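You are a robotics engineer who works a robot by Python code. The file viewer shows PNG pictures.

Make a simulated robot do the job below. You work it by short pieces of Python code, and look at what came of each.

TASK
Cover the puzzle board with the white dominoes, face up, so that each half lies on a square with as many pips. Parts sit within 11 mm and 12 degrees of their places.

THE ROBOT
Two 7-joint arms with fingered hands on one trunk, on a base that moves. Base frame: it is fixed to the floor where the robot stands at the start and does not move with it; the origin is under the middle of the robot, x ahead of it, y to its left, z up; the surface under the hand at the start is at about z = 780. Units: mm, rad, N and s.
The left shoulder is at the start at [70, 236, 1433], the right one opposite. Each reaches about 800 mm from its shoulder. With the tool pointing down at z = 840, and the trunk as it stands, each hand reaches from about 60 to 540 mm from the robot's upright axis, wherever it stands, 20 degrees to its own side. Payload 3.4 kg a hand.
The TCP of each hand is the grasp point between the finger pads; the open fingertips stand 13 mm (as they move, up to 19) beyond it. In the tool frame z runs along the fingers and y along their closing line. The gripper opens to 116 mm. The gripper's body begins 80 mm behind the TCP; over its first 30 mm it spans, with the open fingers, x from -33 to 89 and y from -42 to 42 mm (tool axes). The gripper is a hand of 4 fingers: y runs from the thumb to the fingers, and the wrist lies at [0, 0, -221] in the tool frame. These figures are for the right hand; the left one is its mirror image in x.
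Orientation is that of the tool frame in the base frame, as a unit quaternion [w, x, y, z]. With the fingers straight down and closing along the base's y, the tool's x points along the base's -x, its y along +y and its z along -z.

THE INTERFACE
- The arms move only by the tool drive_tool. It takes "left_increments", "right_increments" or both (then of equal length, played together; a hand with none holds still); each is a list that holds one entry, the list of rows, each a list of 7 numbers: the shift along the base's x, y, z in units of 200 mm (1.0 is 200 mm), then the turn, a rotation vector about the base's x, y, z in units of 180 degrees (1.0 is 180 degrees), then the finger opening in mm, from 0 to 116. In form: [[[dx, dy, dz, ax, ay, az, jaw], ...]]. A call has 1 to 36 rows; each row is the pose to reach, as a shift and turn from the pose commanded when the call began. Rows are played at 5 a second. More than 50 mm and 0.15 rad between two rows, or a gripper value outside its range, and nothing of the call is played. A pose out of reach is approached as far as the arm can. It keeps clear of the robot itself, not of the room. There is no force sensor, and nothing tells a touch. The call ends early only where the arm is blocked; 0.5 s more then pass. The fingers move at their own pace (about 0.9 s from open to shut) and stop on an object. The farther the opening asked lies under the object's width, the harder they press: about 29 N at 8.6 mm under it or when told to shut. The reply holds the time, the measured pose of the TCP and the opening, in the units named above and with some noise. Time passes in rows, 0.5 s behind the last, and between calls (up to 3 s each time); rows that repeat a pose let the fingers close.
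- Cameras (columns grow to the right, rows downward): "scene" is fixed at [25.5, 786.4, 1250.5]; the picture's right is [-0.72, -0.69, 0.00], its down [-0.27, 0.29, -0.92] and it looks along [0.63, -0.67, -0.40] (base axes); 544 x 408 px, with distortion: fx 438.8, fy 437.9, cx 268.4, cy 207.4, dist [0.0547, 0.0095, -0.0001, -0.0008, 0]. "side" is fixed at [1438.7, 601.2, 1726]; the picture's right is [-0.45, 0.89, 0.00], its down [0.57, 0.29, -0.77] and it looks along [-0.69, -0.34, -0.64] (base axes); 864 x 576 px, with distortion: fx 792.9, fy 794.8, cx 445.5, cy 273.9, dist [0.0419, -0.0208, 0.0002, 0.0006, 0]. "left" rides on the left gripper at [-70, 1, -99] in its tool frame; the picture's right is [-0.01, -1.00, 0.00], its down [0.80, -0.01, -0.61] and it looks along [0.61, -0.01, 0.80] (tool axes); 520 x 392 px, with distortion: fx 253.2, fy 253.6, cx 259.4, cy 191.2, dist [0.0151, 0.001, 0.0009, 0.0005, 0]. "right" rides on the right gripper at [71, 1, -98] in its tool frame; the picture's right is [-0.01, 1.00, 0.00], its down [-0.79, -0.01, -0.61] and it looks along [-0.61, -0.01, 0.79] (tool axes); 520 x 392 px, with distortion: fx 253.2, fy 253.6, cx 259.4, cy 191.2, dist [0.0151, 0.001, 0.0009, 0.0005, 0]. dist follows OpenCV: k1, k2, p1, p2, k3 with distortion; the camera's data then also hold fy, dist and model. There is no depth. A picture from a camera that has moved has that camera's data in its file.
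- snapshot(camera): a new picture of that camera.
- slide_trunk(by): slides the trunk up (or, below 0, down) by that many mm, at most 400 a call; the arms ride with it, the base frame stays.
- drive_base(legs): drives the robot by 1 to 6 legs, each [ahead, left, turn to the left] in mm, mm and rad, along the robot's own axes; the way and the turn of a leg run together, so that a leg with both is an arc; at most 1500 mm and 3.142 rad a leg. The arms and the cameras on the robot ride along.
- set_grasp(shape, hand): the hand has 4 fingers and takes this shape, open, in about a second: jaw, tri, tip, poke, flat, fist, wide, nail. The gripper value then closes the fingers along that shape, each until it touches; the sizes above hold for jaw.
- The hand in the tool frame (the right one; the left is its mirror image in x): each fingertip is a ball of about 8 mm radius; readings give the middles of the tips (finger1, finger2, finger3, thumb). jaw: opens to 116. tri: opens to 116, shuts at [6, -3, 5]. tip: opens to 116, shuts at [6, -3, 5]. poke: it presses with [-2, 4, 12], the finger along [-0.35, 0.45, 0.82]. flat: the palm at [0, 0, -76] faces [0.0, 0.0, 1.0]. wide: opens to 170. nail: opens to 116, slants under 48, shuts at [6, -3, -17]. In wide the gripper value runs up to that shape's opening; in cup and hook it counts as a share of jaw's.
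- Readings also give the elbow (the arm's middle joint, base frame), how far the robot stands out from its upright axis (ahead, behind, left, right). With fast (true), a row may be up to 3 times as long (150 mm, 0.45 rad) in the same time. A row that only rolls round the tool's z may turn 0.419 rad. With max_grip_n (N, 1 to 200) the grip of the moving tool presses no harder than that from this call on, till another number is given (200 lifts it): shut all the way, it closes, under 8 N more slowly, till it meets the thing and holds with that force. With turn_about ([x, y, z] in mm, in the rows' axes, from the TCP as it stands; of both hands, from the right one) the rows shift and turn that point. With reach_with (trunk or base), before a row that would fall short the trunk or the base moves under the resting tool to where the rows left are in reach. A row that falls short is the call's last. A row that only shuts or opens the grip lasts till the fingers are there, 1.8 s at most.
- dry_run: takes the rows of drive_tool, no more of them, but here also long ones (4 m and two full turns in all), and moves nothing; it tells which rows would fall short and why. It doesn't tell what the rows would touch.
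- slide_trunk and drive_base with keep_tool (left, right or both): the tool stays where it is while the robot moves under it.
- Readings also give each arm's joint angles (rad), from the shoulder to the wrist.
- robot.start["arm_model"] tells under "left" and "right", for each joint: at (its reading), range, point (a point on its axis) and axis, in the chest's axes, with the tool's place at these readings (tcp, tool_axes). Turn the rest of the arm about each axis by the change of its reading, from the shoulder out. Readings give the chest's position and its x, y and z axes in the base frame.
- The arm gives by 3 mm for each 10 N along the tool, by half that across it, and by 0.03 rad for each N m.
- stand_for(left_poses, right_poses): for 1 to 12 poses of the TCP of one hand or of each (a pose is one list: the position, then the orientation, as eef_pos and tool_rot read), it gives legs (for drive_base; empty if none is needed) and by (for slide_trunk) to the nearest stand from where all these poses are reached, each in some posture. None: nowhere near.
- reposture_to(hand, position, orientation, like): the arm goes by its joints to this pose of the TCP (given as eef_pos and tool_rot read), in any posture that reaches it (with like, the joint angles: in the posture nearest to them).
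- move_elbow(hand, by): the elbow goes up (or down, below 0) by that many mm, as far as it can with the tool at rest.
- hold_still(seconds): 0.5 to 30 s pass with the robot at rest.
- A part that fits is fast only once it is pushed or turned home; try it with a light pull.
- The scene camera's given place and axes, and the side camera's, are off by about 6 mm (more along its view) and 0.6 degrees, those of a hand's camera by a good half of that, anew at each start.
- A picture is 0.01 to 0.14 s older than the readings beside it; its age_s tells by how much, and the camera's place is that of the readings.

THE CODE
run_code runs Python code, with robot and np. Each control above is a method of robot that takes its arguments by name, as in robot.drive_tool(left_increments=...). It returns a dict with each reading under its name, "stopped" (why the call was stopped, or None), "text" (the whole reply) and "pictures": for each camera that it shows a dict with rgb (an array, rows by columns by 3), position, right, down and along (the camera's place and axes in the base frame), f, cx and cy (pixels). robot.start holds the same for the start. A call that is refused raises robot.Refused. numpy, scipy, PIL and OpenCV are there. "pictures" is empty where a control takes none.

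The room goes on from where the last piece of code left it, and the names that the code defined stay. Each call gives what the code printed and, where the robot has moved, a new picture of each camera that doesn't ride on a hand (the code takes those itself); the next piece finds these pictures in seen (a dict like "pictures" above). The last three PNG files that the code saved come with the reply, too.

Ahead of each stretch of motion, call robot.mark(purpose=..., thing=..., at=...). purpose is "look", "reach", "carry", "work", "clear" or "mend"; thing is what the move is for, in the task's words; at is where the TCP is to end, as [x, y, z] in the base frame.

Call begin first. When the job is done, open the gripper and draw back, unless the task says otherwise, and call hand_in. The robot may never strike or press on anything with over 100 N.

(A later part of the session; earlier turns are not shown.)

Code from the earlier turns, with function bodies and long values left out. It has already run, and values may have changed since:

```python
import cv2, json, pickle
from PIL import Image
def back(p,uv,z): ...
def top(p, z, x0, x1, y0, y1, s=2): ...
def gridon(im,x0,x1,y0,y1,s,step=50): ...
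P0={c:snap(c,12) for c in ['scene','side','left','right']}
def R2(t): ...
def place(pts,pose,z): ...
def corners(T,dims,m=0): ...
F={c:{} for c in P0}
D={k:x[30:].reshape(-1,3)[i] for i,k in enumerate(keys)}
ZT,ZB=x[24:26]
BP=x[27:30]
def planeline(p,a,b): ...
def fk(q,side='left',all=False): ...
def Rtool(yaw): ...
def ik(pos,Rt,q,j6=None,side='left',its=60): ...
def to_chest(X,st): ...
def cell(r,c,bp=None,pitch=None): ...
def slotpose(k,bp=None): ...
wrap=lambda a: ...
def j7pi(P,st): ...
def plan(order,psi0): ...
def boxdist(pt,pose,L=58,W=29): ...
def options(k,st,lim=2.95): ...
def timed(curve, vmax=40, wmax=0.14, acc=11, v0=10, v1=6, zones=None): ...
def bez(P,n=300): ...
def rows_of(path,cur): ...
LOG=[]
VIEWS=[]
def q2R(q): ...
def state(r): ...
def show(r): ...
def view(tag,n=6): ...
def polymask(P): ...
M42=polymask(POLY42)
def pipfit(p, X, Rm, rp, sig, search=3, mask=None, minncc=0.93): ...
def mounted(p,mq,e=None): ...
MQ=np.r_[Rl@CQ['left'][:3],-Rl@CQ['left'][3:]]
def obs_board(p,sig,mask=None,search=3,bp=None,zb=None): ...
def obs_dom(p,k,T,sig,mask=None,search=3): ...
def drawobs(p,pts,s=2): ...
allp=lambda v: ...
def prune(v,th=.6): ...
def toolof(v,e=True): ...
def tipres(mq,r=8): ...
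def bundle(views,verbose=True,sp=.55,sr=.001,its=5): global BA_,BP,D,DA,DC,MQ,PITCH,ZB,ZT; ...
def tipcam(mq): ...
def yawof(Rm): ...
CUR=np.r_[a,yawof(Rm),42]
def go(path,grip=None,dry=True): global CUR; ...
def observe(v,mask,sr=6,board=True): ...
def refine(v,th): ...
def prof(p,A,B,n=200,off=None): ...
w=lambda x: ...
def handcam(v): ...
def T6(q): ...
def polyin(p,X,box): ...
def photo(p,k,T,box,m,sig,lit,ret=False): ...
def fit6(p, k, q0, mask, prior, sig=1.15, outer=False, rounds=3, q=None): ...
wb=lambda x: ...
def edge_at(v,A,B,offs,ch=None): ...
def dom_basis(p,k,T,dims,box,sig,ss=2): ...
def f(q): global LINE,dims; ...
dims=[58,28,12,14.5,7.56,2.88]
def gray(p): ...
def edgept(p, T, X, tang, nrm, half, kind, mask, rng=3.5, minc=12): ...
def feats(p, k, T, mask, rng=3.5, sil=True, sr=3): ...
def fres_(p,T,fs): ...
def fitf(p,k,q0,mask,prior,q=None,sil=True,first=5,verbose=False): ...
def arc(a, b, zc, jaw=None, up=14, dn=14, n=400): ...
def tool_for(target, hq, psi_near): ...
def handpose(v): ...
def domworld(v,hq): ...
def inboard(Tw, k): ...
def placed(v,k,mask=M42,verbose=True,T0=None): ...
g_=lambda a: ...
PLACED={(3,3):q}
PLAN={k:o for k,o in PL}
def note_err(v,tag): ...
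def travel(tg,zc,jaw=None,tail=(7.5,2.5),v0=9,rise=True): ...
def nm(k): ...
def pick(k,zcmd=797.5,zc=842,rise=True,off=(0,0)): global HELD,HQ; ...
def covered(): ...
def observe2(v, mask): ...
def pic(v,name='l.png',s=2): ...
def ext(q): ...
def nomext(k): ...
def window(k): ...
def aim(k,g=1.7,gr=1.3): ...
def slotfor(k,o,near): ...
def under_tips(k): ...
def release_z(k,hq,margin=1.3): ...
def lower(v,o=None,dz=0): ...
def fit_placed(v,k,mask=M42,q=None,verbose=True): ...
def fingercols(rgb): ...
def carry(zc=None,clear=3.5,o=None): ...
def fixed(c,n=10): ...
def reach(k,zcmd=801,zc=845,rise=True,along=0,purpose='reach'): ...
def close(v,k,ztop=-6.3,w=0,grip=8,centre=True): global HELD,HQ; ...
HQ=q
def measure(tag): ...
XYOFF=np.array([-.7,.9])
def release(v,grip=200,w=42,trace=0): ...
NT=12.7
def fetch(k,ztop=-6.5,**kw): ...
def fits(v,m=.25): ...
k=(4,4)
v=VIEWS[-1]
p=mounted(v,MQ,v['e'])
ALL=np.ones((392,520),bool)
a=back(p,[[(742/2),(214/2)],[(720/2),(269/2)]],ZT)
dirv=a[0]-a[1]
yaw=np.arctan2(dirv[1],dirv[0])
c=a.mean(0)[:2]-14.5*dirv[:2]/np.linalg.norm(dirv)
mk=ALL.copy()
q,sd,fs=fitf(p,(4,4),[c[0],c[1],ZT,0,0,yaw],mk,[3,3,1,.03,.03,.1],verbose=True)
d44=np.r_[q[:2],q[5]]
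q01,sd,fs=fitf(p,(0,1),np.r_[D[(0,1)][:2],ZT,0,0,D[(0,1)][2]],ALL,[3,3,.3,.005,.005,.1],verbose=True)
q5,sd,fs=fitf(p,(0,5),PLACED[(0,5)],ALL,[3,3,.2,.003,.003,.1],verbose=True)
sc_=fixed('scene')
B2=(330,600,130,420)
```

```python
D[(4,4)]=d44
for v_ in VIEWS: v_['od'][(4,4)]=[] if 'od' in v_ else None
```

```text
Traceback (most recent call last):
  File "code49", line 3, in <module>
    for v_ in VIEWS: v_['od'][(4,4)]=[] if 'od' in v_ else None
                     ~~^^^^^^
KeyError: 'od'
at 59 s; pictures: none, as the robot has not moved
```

```python
VIEWS=[v_ for v_ in VIEWS if 'od' in v_]
for v_ in VIEWS: v_['od'][(4,4)]=[]
for c in ('side','scene','right'): P0[c]['od'][(4,4)]=[]; F[c].pop((4,4),None)
PLACED[(0,5)]=q5
def travel(tg,zc,jaw=None,tail=(7.5,2.5),v0=9,rise=True,vmax=44,wmax=.145,acc=10):
    b=np.array(tg,float); b0=b.copy(); b0[2]+=tail[0]
    C=arc(CUR,b0,zc,jaw)
    P=list(timed(C,v0=v0,acc=acc,v1=10,vmax=vmax,wmax=wmax))
    for dz in tail[1:]+(0,):
        c=b.copy(); c[2]+=dz; P.append(c)
    return np.array(P)
def carry(zc=None,clear=3.5,o=None):
    k=HELD; psi=PLAN[k][1]; sp=slotfor(k,aim(k) if o is None else o,psi+HQ[5]); t=tool_for(sp,HQ,psi)
    z=ZB+NT+clear+NT-HQ[2]
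    tg=np.r_[t[:2]-XYOFF,z,t[2],CUR[4]]
    P=travel(tg,zc or z+16,jaw=CUR[4],v0=7,vmax=34,wmax=.125,acc=6)
    robot.mark(purpose='carry',thing=nm(k),at=[round(t[0]),round(t[1]),round(release_z(k,HQ))])
    r=go(P); print('  rows',len(P),r['left_fingertips'])
    return measure('hover')
def release_z(k,hq,margin=.6):
    return max(under_tips(k)+13+margin,ZB+NT+.4-hq[2])
def fetch(k,ztop=-4.3,**kw):
    v=reach(k,zcmd=798,**kw)
    q=v['hq']
    if v['n']<10 or abs(q[0])>5 or abs(q[1])>4: pic(v); raise RuntimeError('check the pick')
    v=close(v,k,ztop=ztop)
    w=LOG[-1]['left_width']
    if not(22<w<28) or not(-4.4<HQ[2]<-1.5): pic(v); raise RuntimeError('check the grip')
    return v
XYOFF=np.array([-.4,1.1])
k=(0,1)
v=fetch(k,zc=836); v=carry(); pic(v,'h.png')
```

```text
t 62.6 stop None pos [388.1 309.1 797.4] yaw 172.78 tilt [-0.13 -0.22] w 40.7 q [-0.302, 1.918, -0.824, 2.11, 1.18, -0.433, -0.574] chest [1.2, -1.0, 1234.1]
  rows 17
   landmarks 22 1 res 0.08
   at err [ 0.28 -0.14 -0.09  0.13] z 797.91
   fit (0, 1) [  0.93  -0.9   -5.34  -0.04  -0.03 180.09] sd [0.16 0.04 0.22 0.17 0.15 0.15] {'pip': 2, 'line': 4, 'lend': 2, 'ntop': 3, 'far': 3, 'side': 10} rms 0.8
t 63.9 stop None pos [388.2 309.8 795.5] yaw 172.89 tilt [-0.13 -0.22] w 25.1 q [-0.302, 1.915, -0.824, 2.108, 1.175, -0.435, -0.571] chest [1.2, -1.0, 1234.1]
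   [[-18.5, 20.1, 3.8], [19.3, 19.9, 3.7], [18.7, -18.2, 4.4], [-19.2, -18.8, 4.1]]
   landmarks 17 1 res 0.07
   grip err [-0.03 -0.07 -0.11  0.12] z 796.86
   fit (0, 1) [  0.56   0.5   -3.48   0.02   0.3  179.99] sd [0.23 0.05 0.34 0.39 0.3  0.25] {'pip': 2, 'line': 4, 'lend': 2, 'ntop': 3, 'far': 3, 'side': 5} rms 0.5
t 68.4 stop None pos [553.9 185.9 821.7] yaw -98.92 tilt [0. 0.] w 25.1 q [0.178, 1.011, -0.375, 1.662, 1.005, -1.475, 0.562] chest [1.8, -0.9, 1233.8]
  rows 20 [[-18.5, 20.1, 3.8], [19.3, 19.9, 3.7], [18.7, -18.2, 4.4], [-19.2, -18.8, 4.1]]
   landmarks 37 0 res 0.07
   hover err [-0.32  0.65 -0.01  0.06] z 821.93
   fit (0, 1) [  0.28   0.43  -3.73  -0.06   0.15 179.98] sd [0.19 0.07 0.28 0.32 0.28 0.24] {'pip': 2, 'line': 4, 'lend': 2, 'ntop': 3} rms 0.7
   offset [ 3.64  0.06  0.05 28.64  0.   -0.13] window [ 1.9 -1.1] [121.1 121.1] [(0, 0), 'rim'] ['rim', 'rim'] aim [3.55 0.2 ]
at 68 s; pictures: scene, side, h.png
```

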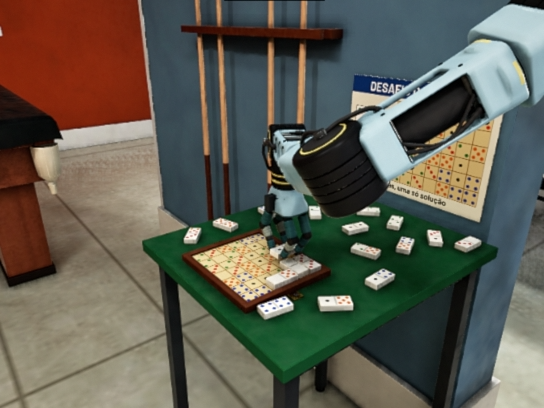

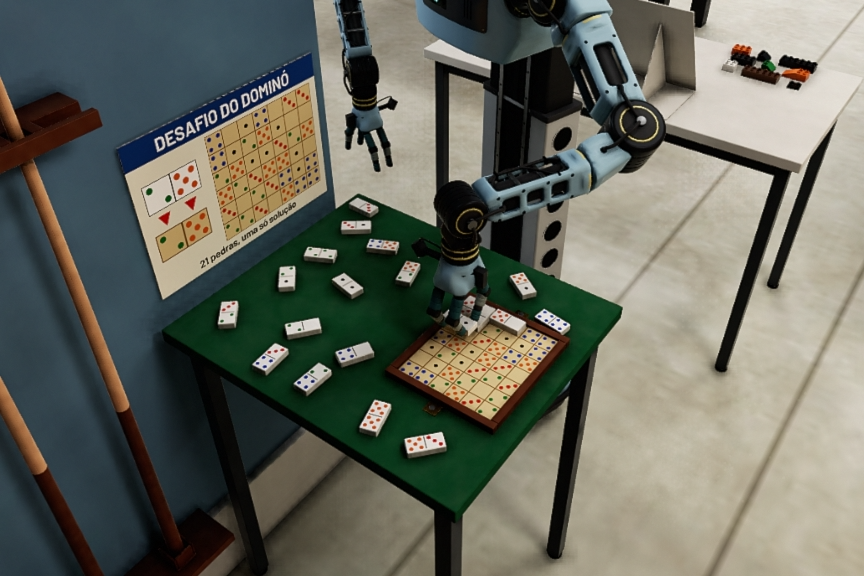

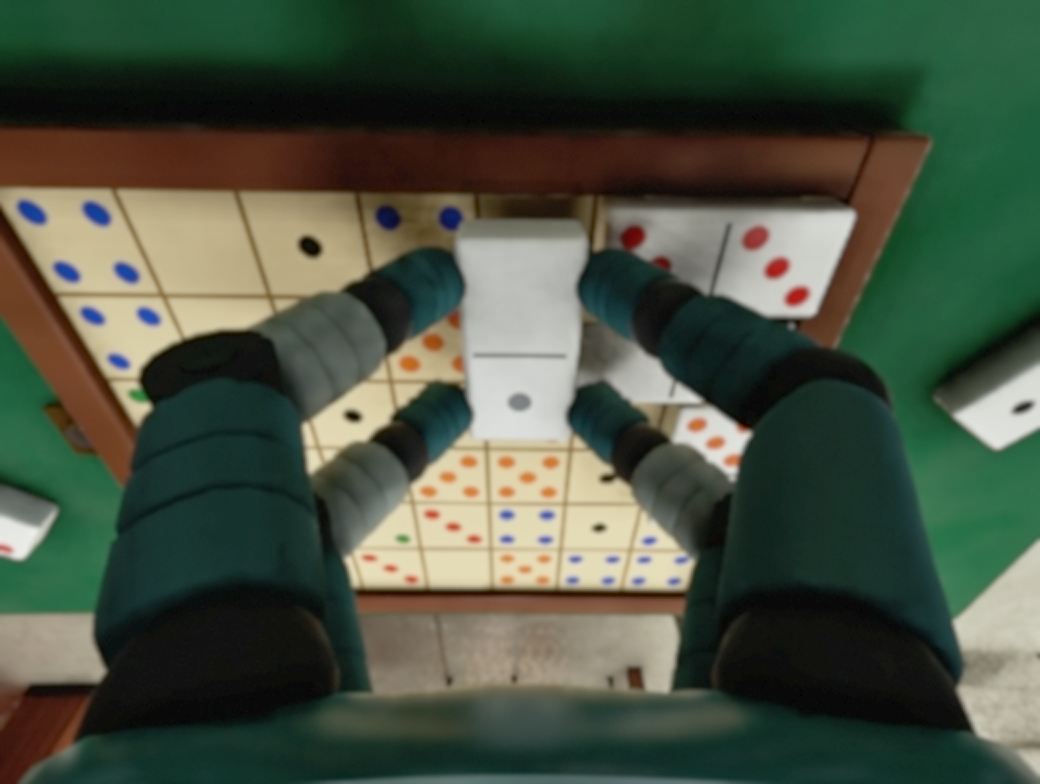

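```python
def lower(v,o=None,dz=0,snug=None):
    k=HELD; o=aim(k) if o is None else np.array(o,float); a,_=toolof(v); zr=release_z(k,v['hq'])+dz
    tg=CUR.copy(); dy=-np.radians(v['o'][2]); tg[:2]+=R2(BP[2])@(o-v['o'][:2]); tg[3]+=dy; D_=a[2]-zr; tg[2]-=D_
    n=max(1,int(np.ceil(D_/3.5))); P=[]
    for i in range(1,n+1):
        c=tg.copy(); c[2]+=D_*(1-i/n)**1.3; P.append(c)
    if snug is not None:
        d=np.array(snug,float)-o; m=max(1,int(np.ceil(np.abs(d).max()/2)))
        for i in range(1,m+1):
            c=tg.copy(); c[:2]+=R2(BP[2])@d*i/m; P.append(c)
    print('  lower by %.1f to %.1f'%(D_,zr)); r=go(P)
    return measure('down')
v=lower(v,o=[3.5,.4],snug=[-.7,.4]); pic(v)
```

```text
lower by 6.1 to 815.9
t 69.7 stop None pos [549.4 185.4 816.4] yaw -98.92 tilt [ 0.07 -0.09] w 25.3 q [0.162, 1.011, -0.377, 1.665, 1.0, -1.459, 0.565] chest [1.4, -1.0, 1233.8]
   landmarks 41 0 res 0.06
   down err [ 0.89 -0.8   0.65  0.16] z 816.52
   fit (0, 1) [  0.31   0.58  -3.59  -0.18   0.03 179.89] sd [0.18 0.07 0.26 0.35 0.29 0.25] {'pip': 2, 'line': 4, 'lend': 2, 'ntop': 3} rms 0.6
   offset [ 0.86 -0.89 -0.   23.37  0.06  0.02] window [ 1.9 -1.1] [121.1 121.1] [(0, 0), 'rim'] ['rim', 'rim'] aim [3.55 0.2 ]
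at 70 s; pictures: scene, side, l.png
```

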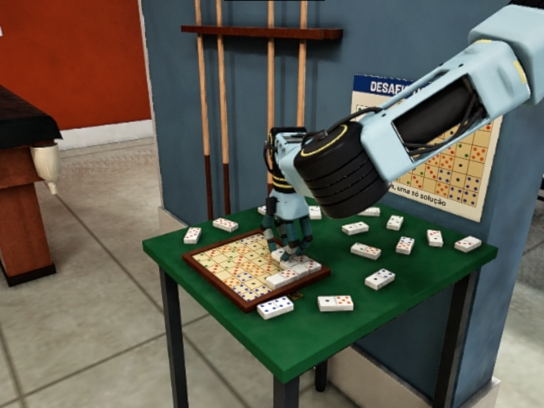

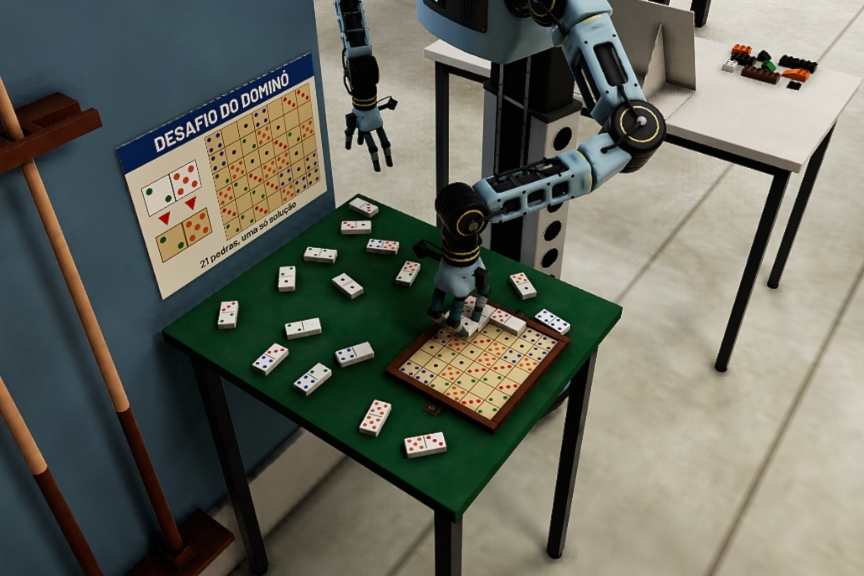

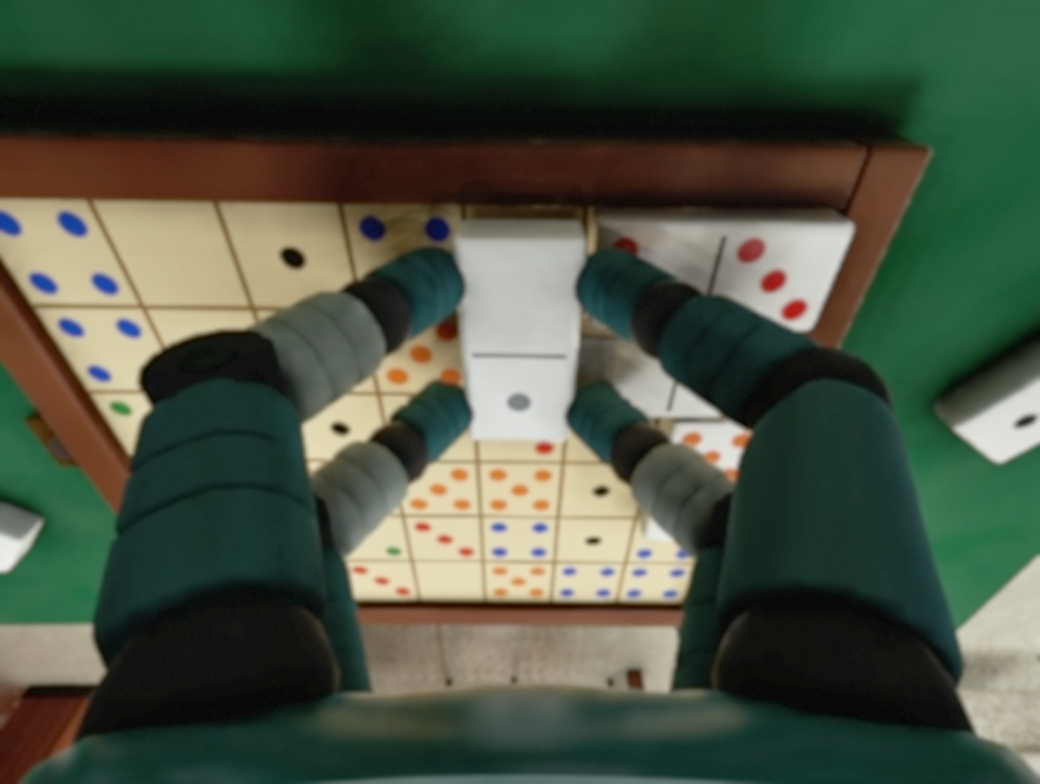

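```python
def nudge(v,o,dz=None,gain=1.0):
    k=HELD; a,_=toolof(v); tg=CUR.copy(); tg[:2]+=R2(BP[2])@(np.array(o)-v['o'][:2])*gain; tg[3]-=np.radians(v['o'][2])
    tg[2]+=(release_z(k,v['hq'])-a[2]) if dz is None else dz
    go([tg],dry=False); return measure('nudge')
v=nudge(v,[-.5,.7])
```

```text
t 70.3 stop None pos [547.3 188.  816.6] yaw -98.76 tilt [ 0.07 -0.09] w 25.3 q [0.15, 1.018, -0.37, 1.672, 1.005, -1.456, 0.567] chest [1.3, -0.9, 1234.5]
   landmarks 39 0 res 0.08
   nudge err [-0.26 -0.55  1.35  0.16] z 816.57
   fit (0, 1) [  0.3    0.6   -3.61  -0.17   0.03 179.91] sd [0.18 0.07 0.27 0.34 0.3  0.25] {'pip': 2, 'line': 4, 'lend': 2, 'ntop': 3} rms 0.6
   offset [-1.66  0.77  0.03 23.39  0.14  0.1 ] window [ 1.9 -1.1] [121.1 121.1] [(0, 0), 'rim'] ['rim', 'rim'] aim [3.55 0.2 ]
at 70 s; pictures: scene, side
```

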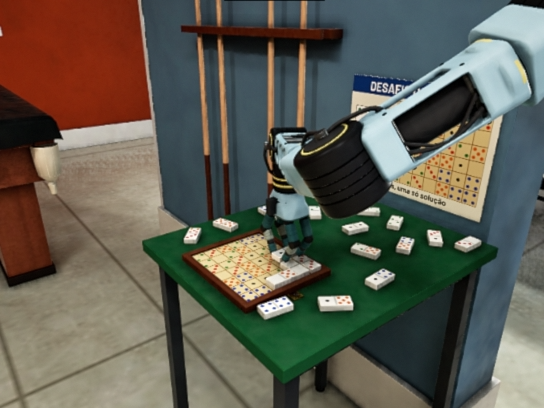

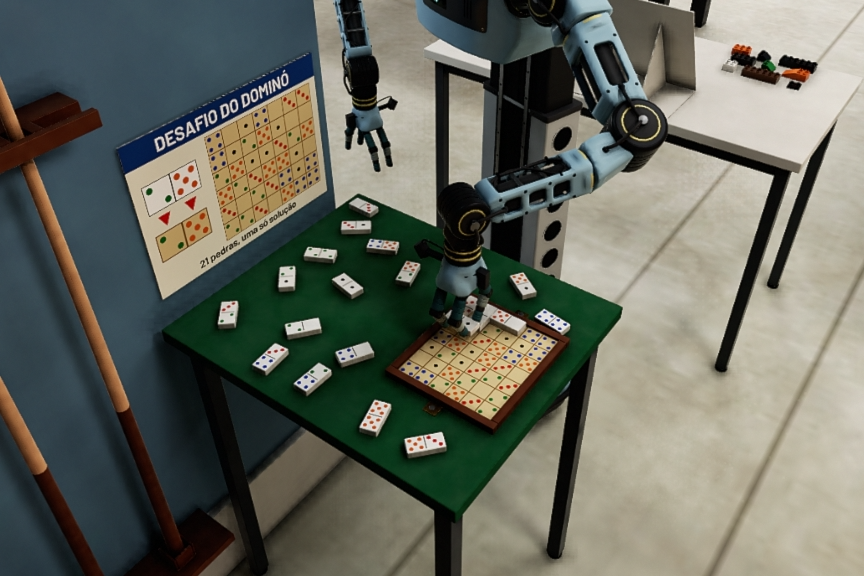

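```python
def release_z(k,hq,margin=.6):
    return max(under_tips(k)+14.2+margin,ZB+NT+.4-hq[2])
v=nudge(v,v['o'][:2]+[.4,0],dz=2.0)
if v['o'][1]>-.2:
    v=release(v); pic(v)
    for k_ in((0,0),(3,3)):
        p=mounted(v,MQ,v['e']); q,sd,fs=fitf(p,k_,PLACED[k_]-np.r_[R2(BP[2])@[3.4 if k_==(0,0) else 0,0],0,0,0,0],M42,[3,3,.2,.003,.003,.05],verbose=True,sil=False); print(k_,np.round(inboard(T6(q),k_),2))
```

```text
t 70.8 stop None pos [547.4 188.2 816.7] yaw -98.76 tilt [-0.01 -0.16] w 25.3 q [0.152, 1.018, -0.37, 1.672, 1.005, -1.457, 0.567] chest [1.6, -0.7, 1234.4]
   landmarks 38 1 res 0.09
   nudge err [-0.68 -0.38 -0.73  0.17] z 816.48
   fit (0, 1) [  0.29   0.57  -3.63  -0.15   0.04 179.89] sd [0.19 0.07 0.27 0.34 0.3  0.24] {'pip': 2, 'line': 4, 'lend': 2, 'ntop': 3} rms 0.6
   offset [-1.73  0.89 -0.02 23.29  0.1   0.03] window [ 1.9 -1.1] [121.1 121.1] [(0, 0), 'rim'] ['rim', 'rim'] aim [3.55 0.2 ]
t 71.8 stop None pos [547.5 188.4 817. ] yaw -98.92 tilt [ 0.07 -0.09] w 42.8 q [0.15, 1.019, -0.37, 1.676, 1.005, -1.456, 0.569] chest [1.8, -0.5, 1234.5]
   [[-18.8, 29.0, 4.7], [19.4, 29.2, 4.0], [19.2, -28.4, 4.1], [-19.6, -28.6, 3.8]]
   landmarks 45 0 res 0.09
   rel err [-0.47 -0.02 -0.21  0.14] z 817.01
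   fit (0, 1) [552.42 188.06 801.43   0.37   0.53  83.  ] sd [0.14 0.38 0.64 0.67 0.98 0.5 ] {'pip': 2, 'line': 4, 'lend': 2, 'ntop': 3} rms 0.4
   LAID (0, 1) [ 1.74  2.71  1.98 11.87  0.58 -0.28] moved [3.47 1.82 2.  ]
   flat [ 1.74  2.2   1.76 12.65  0.    0.01]
(0, 0) [ 0.24 -0.96  0.98 12.5   0.    0.  ]
   fit (3, 3) [502.36 177.81 801.53  -0.51   0.12 170.85] sd [0.08 0.12 0.24 0.18 0.17 0.12] {'pip': 6, 'line': 1, 'lend': 1, 'ntop': 3} rms 1.2
(3, 3) [-1.02 -0.31 -0.18 11.96  0.04  0.53]
at 72 s; pictures: scene, side, l.png
```

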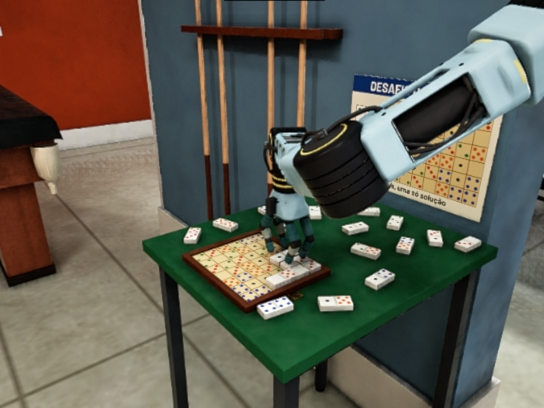

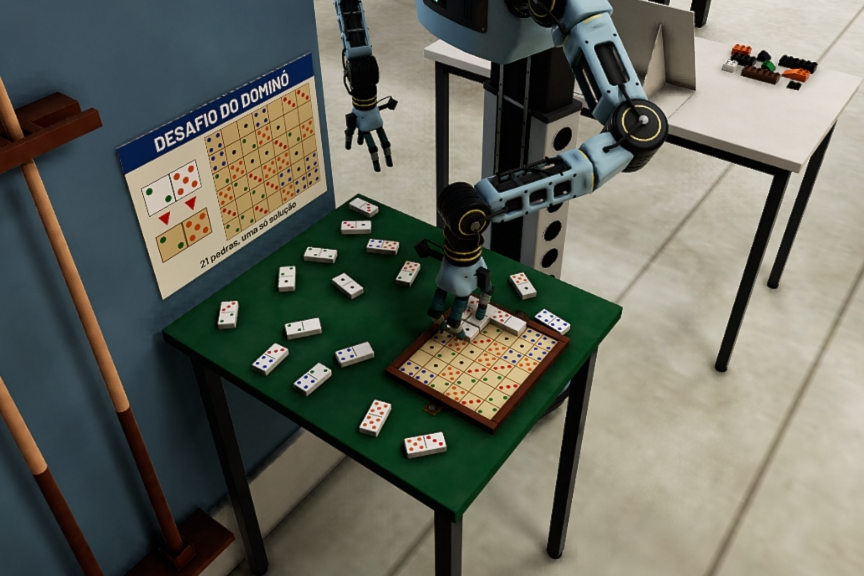

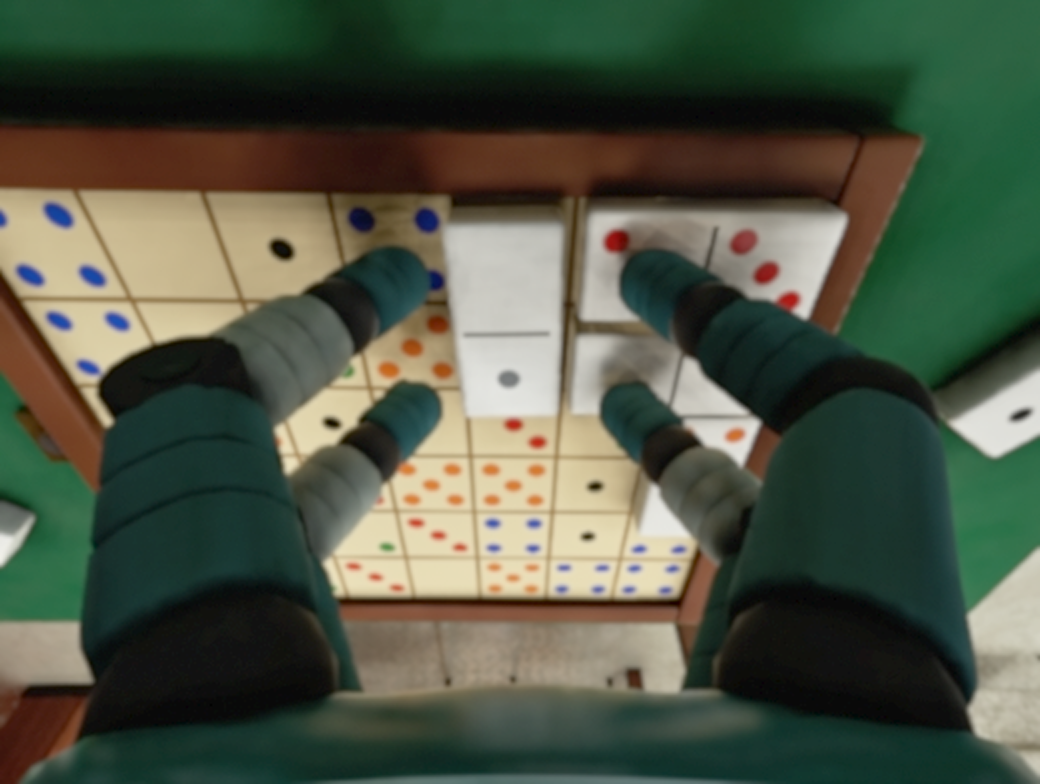

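```python
PLACED[(3,3)]=np.r_[q[:2],ZB+NT,0,0,q[5]]
PLACED[(0,0)][:2]-=R2(BP[2])@[3.6,0]
d=D[(4,4)]; psi=d[2]+np.pi/2
tg=np.r_[d[:2]-XYOFF-R2(psi)@[19,0],796.5,psi,70]
P=travel(tg,842)
robot.mark(purpose='mend',thing=nm((4,4)),at=tg[:3].round().tolist())
r=go(P); print(r['left_fingertips'])
v=view('end44',8); pic(v)
```

```text
t 75.4 stop None pos [438.7 323.1 796. ] yaw -17.61 tilt [-0.1   0.13] w 68.0 q [-0.805, 0.867, 0.478, 1.932, 0.96, -1.36, 1.695] chest [-0.5, 0.6, 1233.0]
[[-19.0, 43.1, 5.8], [18.9, 42.0, 4.0], [18.9, -43.2, 3.4], [-18.6, -42.5, 4.5]]
at 75 s; pictures: scene, side, l.png
```

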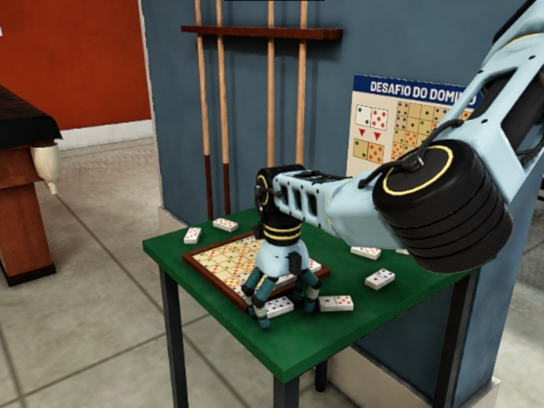

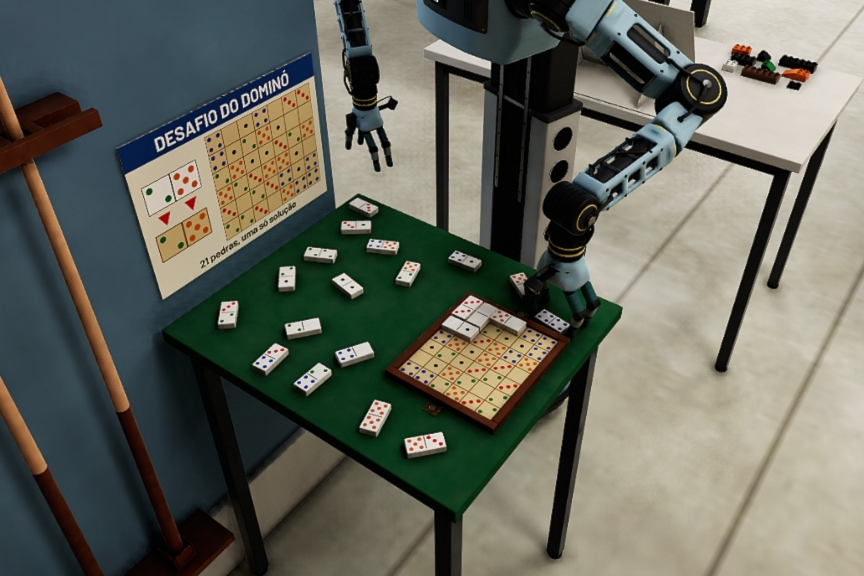

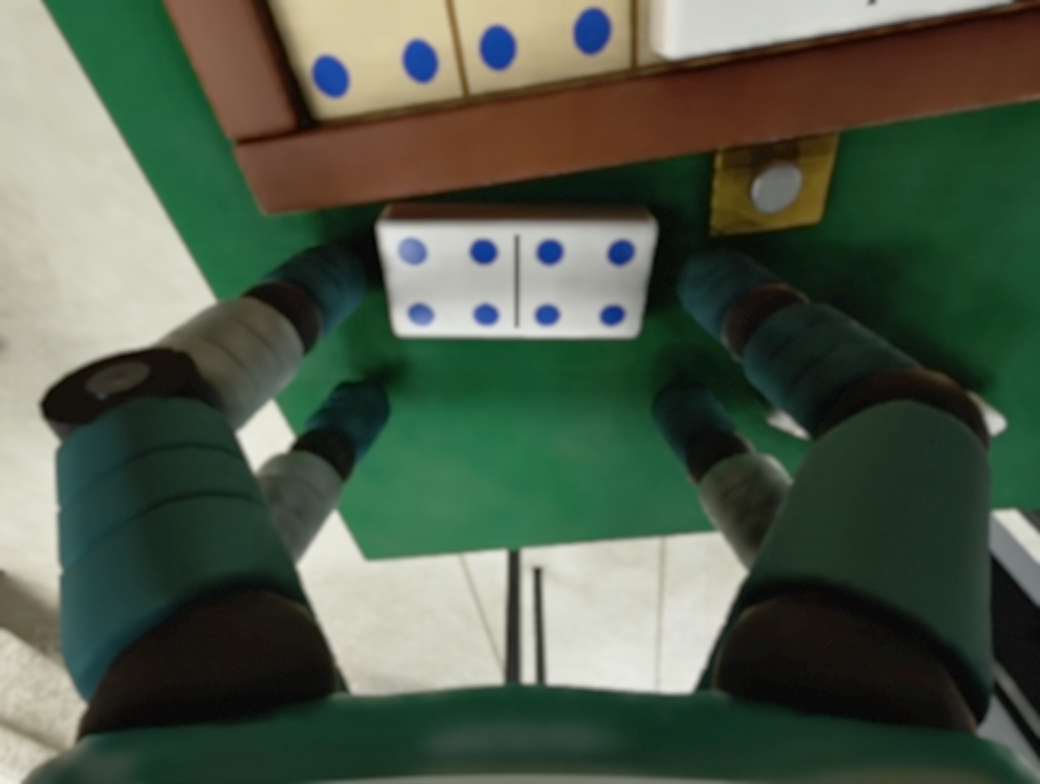

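```python
c0=CUR.copy(); dirb=-np.array([np.cos(c0[3]),np.sin(c0[3])]); P=[]
def row(dx,dz,j):
    c=c0.copy(); c[:2]+=dirb*dx; c[2]+=dz; c[4]=j; return c
r=go([row(0,0,50)],grip=8,dry=False); print(r['left_fingertips'])
r=go([row(0,2,50),row(4,3,50),row(13,3,50),row(22,2.5,50),row(25,0,50),row(25,-.5,50)]); print(r['left_fingertips'])
r=go([row(25,-.5,70)],grip=200,dry=False)
v=view('end44b',8); pic(v); v['ob']=[];v['od']={};v['e']=np.zeros(6)
q,sd,fs=fitf(handcam(v),(4,4),[20,1,-3.5,0,0,-np.pi/2],ALL,[3,3,1,.01,.01,.1],verbose=True)
Tw=domworld(v,q); print(Tw[1],np.degrees(np.arctan2(Tw[0][1,0],Tw[0][0,0])))
```

```text
t 76.8 stop None pos [439.  323.  795.8] yaw -17.61 tilt [-0.1   0.13] w 48.2 q [-0.803, 0.867, 0.476, 1.932, 0.96, -1.358, 1.695] chest [-0.6, 0.6, 1233.0]
[[-18.7, 35.7, 4.9], [18.2, 25.4, 3.4], [18.7, -25.3, 2.6], [-19.7, -34.1, 4.5]]
t 78.7 stop None pos [415.  330.9 796.5] yaw -17.61 tilt [0.02 0.11] w 51.0 q [-0.901, 0.796, 0.545, 1.995, 0.935, -1.347, 1.667] chest [-0.9, 0.4, 1233.0]
[[-19.0, 38.0, 4.0], [19.1, 31.0, 4.4], [18.4, -31.1, 5.2], [-19.7, -34.1, 4.5]]
t 79.7 stop None pos [414.9 330.9 795.9] yaw -17.61 tilt [-0.1   0.13] w 70.8 q [-0.899, 0.798, 0.541, 1.993, 0.935, -1.347, 1.667] chest [-0.7, 0.6, 1233.0]
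   fit (4, 4) [ 19.43   1.27  -2.16   0.1   -0.77 -89.94] sd [0.07 0.02 0.14 0.23 0.34 0.1 ] {'pip': 16, 'line': 4, 'lend': 2, 'far': 3, 'side': 9} rms 1.8
[434.92340033 324.85670274 793.01423725] -107.56566649268144
at 80 s; pictures: scene, side, l.png
```

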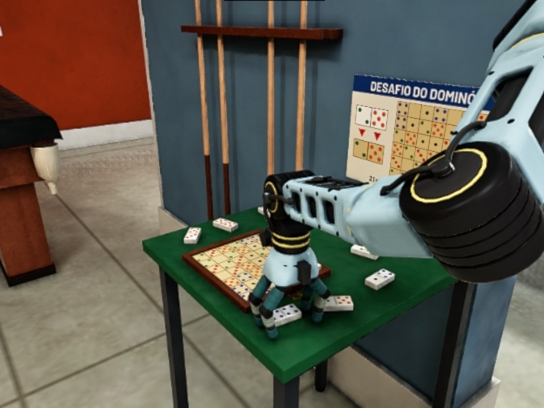

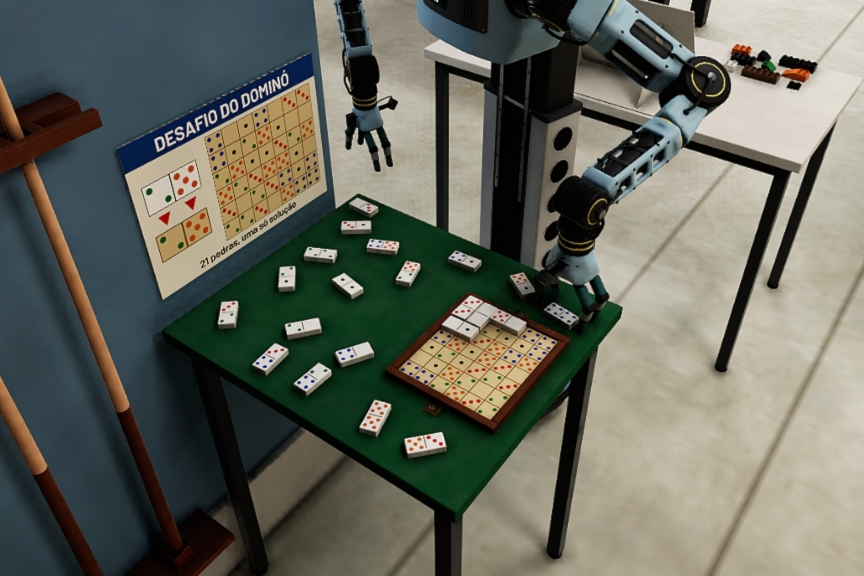

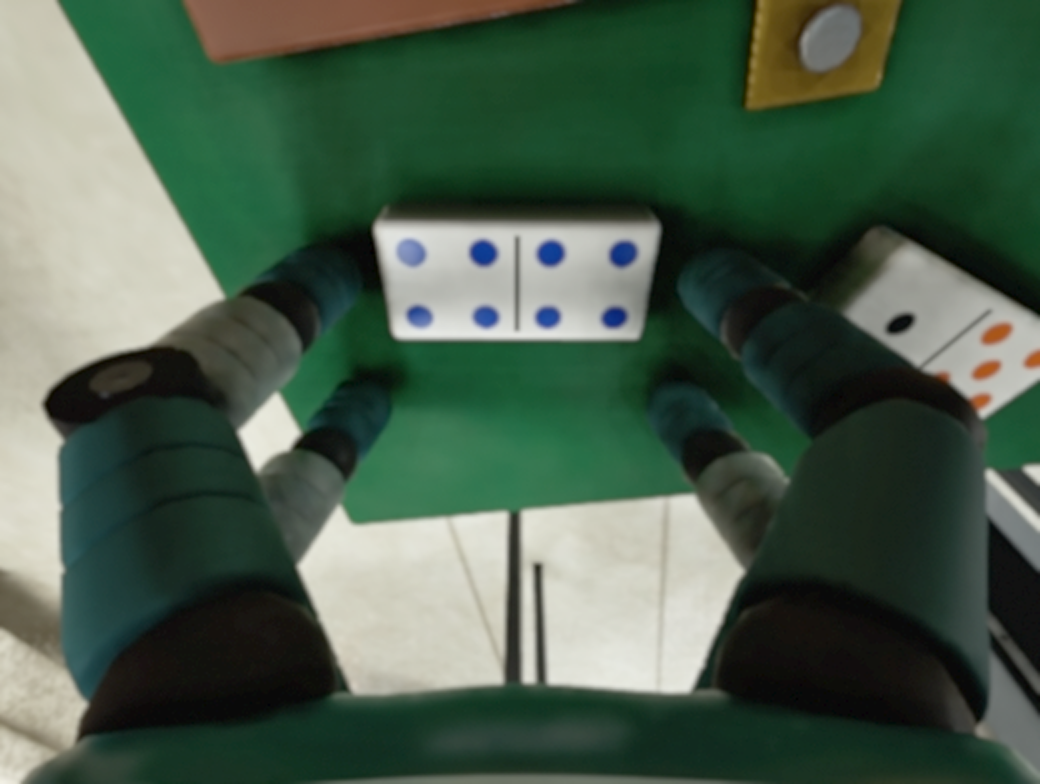

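```python
def under_tips(k):
    sp=slotpose(k); tips=place([(a,b) for a in(-19,19) for b in(-29,-21,21,29)],sp,0)[:,:2]; z=ZB
    for t in tips:
        for j,q in PLACED.items():
            if j==k: continue
            n=nomext(j); l=R2(-BP[2])@(t-BP[:2]); d=np.linalg.norm(np.maximum(np.maximum(n[0]-l,l-n[1]),0))
            if d<8: z=max(z,ZB+NT-8+np.sqrt(64-d*d))
        l=np.abs(R2(-BP[2])@(t-BP[:2])); d=min(105-l[0],90-l[1])
        if d<8: z=max(z,ZB+4-8+np.sqrt(64-max(d,0)**2))
    return z
D[(4,4)]=np.r_[Tw[1][:2],np.arctan2(Tw[0][1,0],Tw[0][0,0])]
PLAN[(4,4)]=(np.radians(-107),np.radians(-99),0,0)
k=(4,4)
v=fetch(k,zc=824,purpose='mend'); v=carry(zc=828,o=[0,-1.2],clear=3); pic(v,'h.png')
if v['ok']:
    v=lower(v,o=[.1,-1.0]); pic(v)
```

```text
t 83.5 stop None pos [434.8 323.5 797.3] yaw -107.57 tilt [0.09 0.07] w 43.5 q [-0.831, 0.852, 0.497, 1.951, 0.955, -1.358, 0.122] chest [0.8, -0.2, 1233.6]
  rows 17
   landmarks 5 0 res 0.09
   at err [-0.47  0.27  0.46  0.02] z 798.46
   fit (4, 4) [-1.3  -1.05 -5.88  0.01 -0.17  0.08] sd [0.11 0.03 0.17 0.15 0.15 0.07] {'pip': 16, 'line': 4, 'lend': 2, 'ntop': 3, 'far': 3, 'side': 10} rms 0.9
t 85.0 stop None pos [434.3 323.5 797.3] yaw -107.57 tilt [0. 0.] w 24.4 q [-0.831, 0.85, 0.496, 1.948, 0.955, -1.353, 0.12] chest [0.9, -0.1, 1233.6]
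   [[-19.0, 19.9, 4.3], [18.4, 20.1, 3.1], [18.9, -19.6, 4.6], [-18.7, -20.1, 3.7]]
   landmarks 7 0 res 0.10
   grip err [0.27 0.62 0.33 0.01] z 796.75
   fit (4, 4) [-0.56  0.16 -3.74  0.14 -0.56 -0.44] sd [0.18 0.03 0.27 0.25 0.25 0.09] {'pip': 14, 'line': 4, 'lend': 2, 'ntop': 3, 'far': 3, 'side': 5} rms 1.1
t 87.2 stop None pos [509.7 312.2 821.3] yaw -98.35 tilt [ 0.16 -0.01] w 24.7 q [-0.503, 1.011, 0.316, 1.756, 1.04, -1.428, 0.286] chest [1.3, -0.2, 1233.6]
  rows 9 [[-19.0, 19.9, 4.3], [18.4, 20.1, 3.1], [18.9, -19.6, 4.6], [-18.8, -19.4, 5.0]]
   landmarks 22 0 res 0.09
   hover err [ 0.6   1.31 -0.09  0.13] z 821.61
   fit (4, 4) [-0.44  0.33 -3.47 -0.08 -0.67 -0.28] sd [0.14 0.03 0.21 0.24 0.19 0.1 ] {'pip': 14, 'line': 4, 'lend': 2, 'ntop': 1} rms 1.4
   offset [ 1.15 -1.02  0.29 28.57 -0.13  0.66] window [-1.1 -3.6] [181.1   1.1] ['rim', (0, 5)] ['rim', 'rim'] aim [ 0.2  -1.65]
  lower by 13.2 to 808.4
t 88.3 stop None pos [508.2 310.3 809.1] yaw -98.76 tilt [ 0.15 -0.17] w 24.8 q [-0.482, 1.0, 0.272, 1.73, 1.026, -1.4, 0.274] chest [1.2, -0.3, 1233.6]
   landmarks 20 0 res 0.11
   down err [ 0.31  0.07  0.17 -0.08] z 808.63
   fit (4, 4) [-0.46  0.33 -3.49 -0.06 -0.68 -0.27] sd [0.14 0.03 0.2  0.24 0.19 0.1 ] {'pip': 14, 'line': 4, 'lend': 2, 'ntop': 3} rms 1.3
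   offset [ 0.02 -2.26 -0.21 15.57 -0.13  0.74] window [-1.1 -3.6] [181.1   1.1] ['rim', (0, 5)] ['rim', 'rim'] aim [ 0.2  -1.65]
at 88 s; pictures: scene, side, h.png, l.png
```

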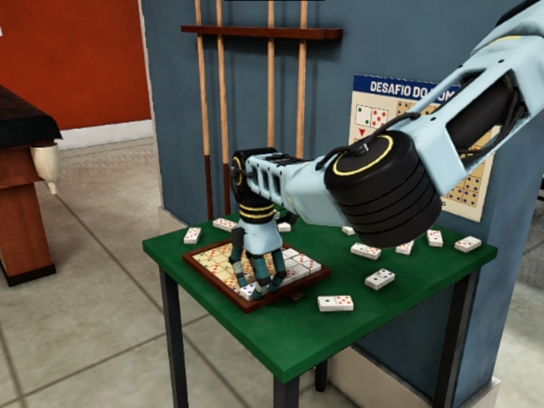

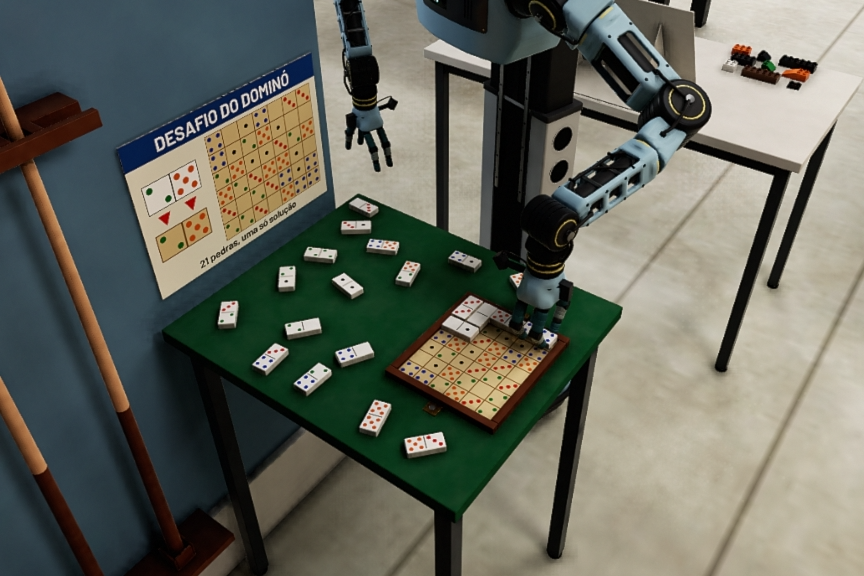

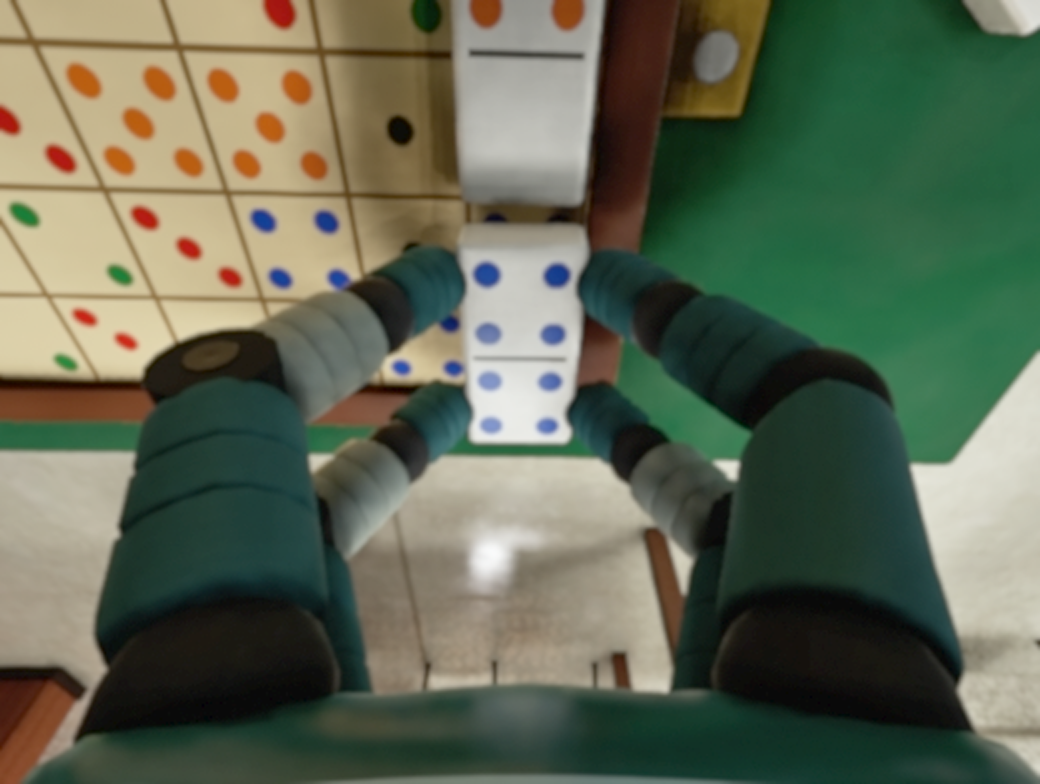

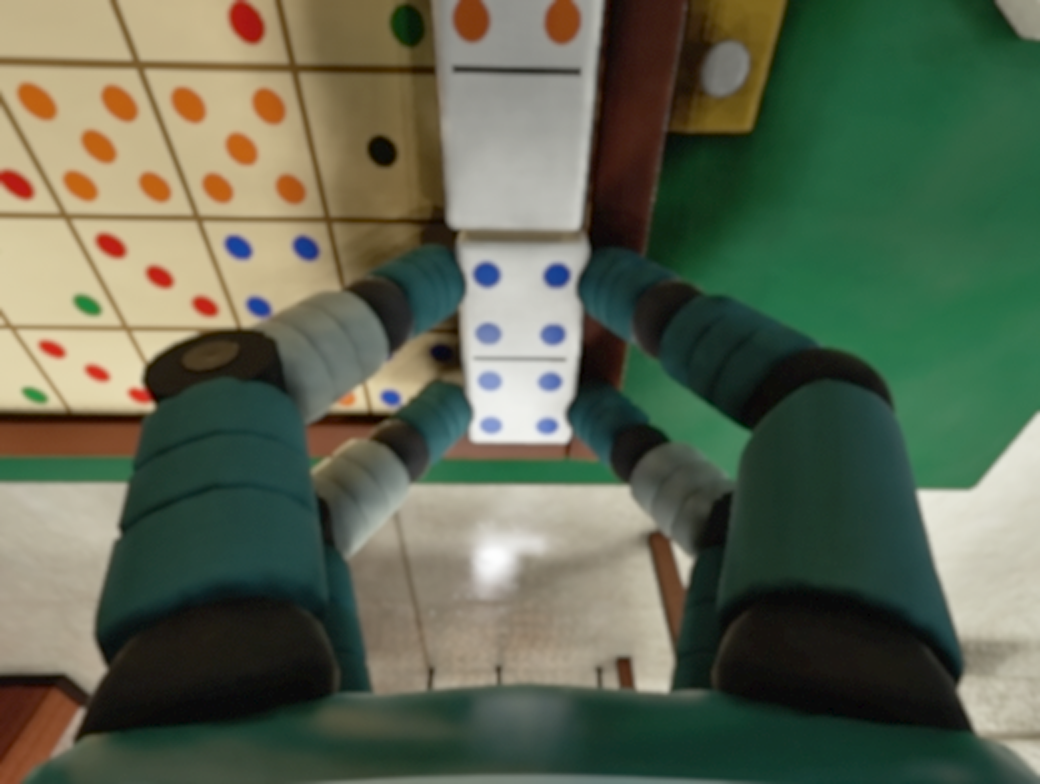

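```python
v=release(v); pic(v,'r.png')
if v['ok']:
    k=(1,4); XYOFF=np.array([-.2,.6])
    v=fetch(k,zc=840); v=carry(o=[window(k)[0][0]+2,.3]); pic(v,'h.png')
```

```text
t 89.6 stop None pos [507.8 310.2 808.6] yaw -98.76 tilt [ 0.15 -0.17] w 43.5 q [-0.483, 0.998, 0.274, 1.731, 1.025, -1.398, 0.276] chest [1.2, -0.3, 1233.6]
   [[-19.3, 29.6, 5.3], [17.7, 28.0, 5.0], [19.2, -30.7, 4.2], [-19.2, -29.9, 4.2]]
   landmarks 20 0 res 0.10
   rel err [-0.12 -0.05 -0.42 -0.09] z 808.04
   fit (4, 4) [509.87 311.47 802.84  -0.51   0.1  -99.78] sd [0.04 0.15 0.23 0.22 0.28 0.1 ] {'pip': 16, 'line': 4, 'lend': 2, 'ntop': 3} rms 1.5
   LAID (4, 4) [ 0.52 -2.17 -0.79 13.28  0.02  0.52] moved [ 0.5   0.09 -0.58]
   flat [ 0.54 -1.77 -0.84 12.74 -0.    0.02]
t 92.8 stop None pos [373.  110.1 796.9] yaw -95.68 tilt [0. 0.] w 43.2 q [-0.309, 0.808, -0.295, 2.227, 0.607, -1.581, 0.984] chest [2.0, 0.3, 1233.2]
  rows 12
   landmarks 8 6 res 0.07
   at err [-1.04  1.01 -1.16  0.06] z 796.84
   fit (1, 4) [-0.09  0.44 -4.56  0.01 -0.14  0.42] sd [0.11 0.03 0.18 0.16 0.16 0.1 ] {'pip': 10, 'line': 4, 'lend': 2, 'ntop': 3, 'far': 3, 'side': 10} rms 1.0
t 94.5 stop None pos [373.  110.2 796.8] yaw -95.68 tilt [0. 0.] w 27.2 q [-0.309, 0.808, -0.295, 2.225, 0.607, -1.581, 0.984] chest [2.1, 0.3, 1233.2]
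   [[-19.1, 17.7, 4.0], [19.0, 18.6, 4.0], [19.7, -21.0, 3.6], [-19.3, -20.6, 4.2]]
   landmarks 9 6 res 0.08
   grip err [-1.02  1.04 -0.94  0.06] z 796.80
   fit (1, 4) [ 0.02 -0.99 -4.11  0.04 -0.43 -0.84] sd [0.15 0.03 0.22 0.32 0.24 0.1 ] {'pip': 10, 'line': 4, 'lend': 2, 'ntop': 3, 'far': 3, 'side': 5} rms 0.9
t 99.3 stop None pos [595.3 163.2 822.6] yaw 172.09 tilt [-0.11  0.01] w 27.2 q [0.431, 0.913, -0.529, 1.454, 0.984, -1.503, -1.051] chest [1.7, -0.8, 1233.1]
  rows 20 [[-19.1, 17.7, 4.0], [19.0, 18.6, 4.0], [19.7, -21.0, 3.6], [-19.3, -20.6, 4.2]]
   landmarks 25 10 res 0.08
   hover err [ 0.93  1.66 -0.68  0.21] z 821.90
   fit (1, 4) [ 0.21 -0.97 -3.98  0.19 -0.74 -0.82] sd [0.14 0.03 0.21 0.3  0.25 0.11] {'pip': 10, 'line': 4, 'lend': 2, 'ntop': 3} rms 1.0
   offset [ 3.28  1.49  0.23 28.35  0.76  0.15] window [ 0.6 -1.1] [ 61.1 151.1] [(0, 1), 'rim'] ['rim', 'rim'] aim [2.31 0.2 ]
at 99 s; pictures: scene, side, r.png, h.png
```

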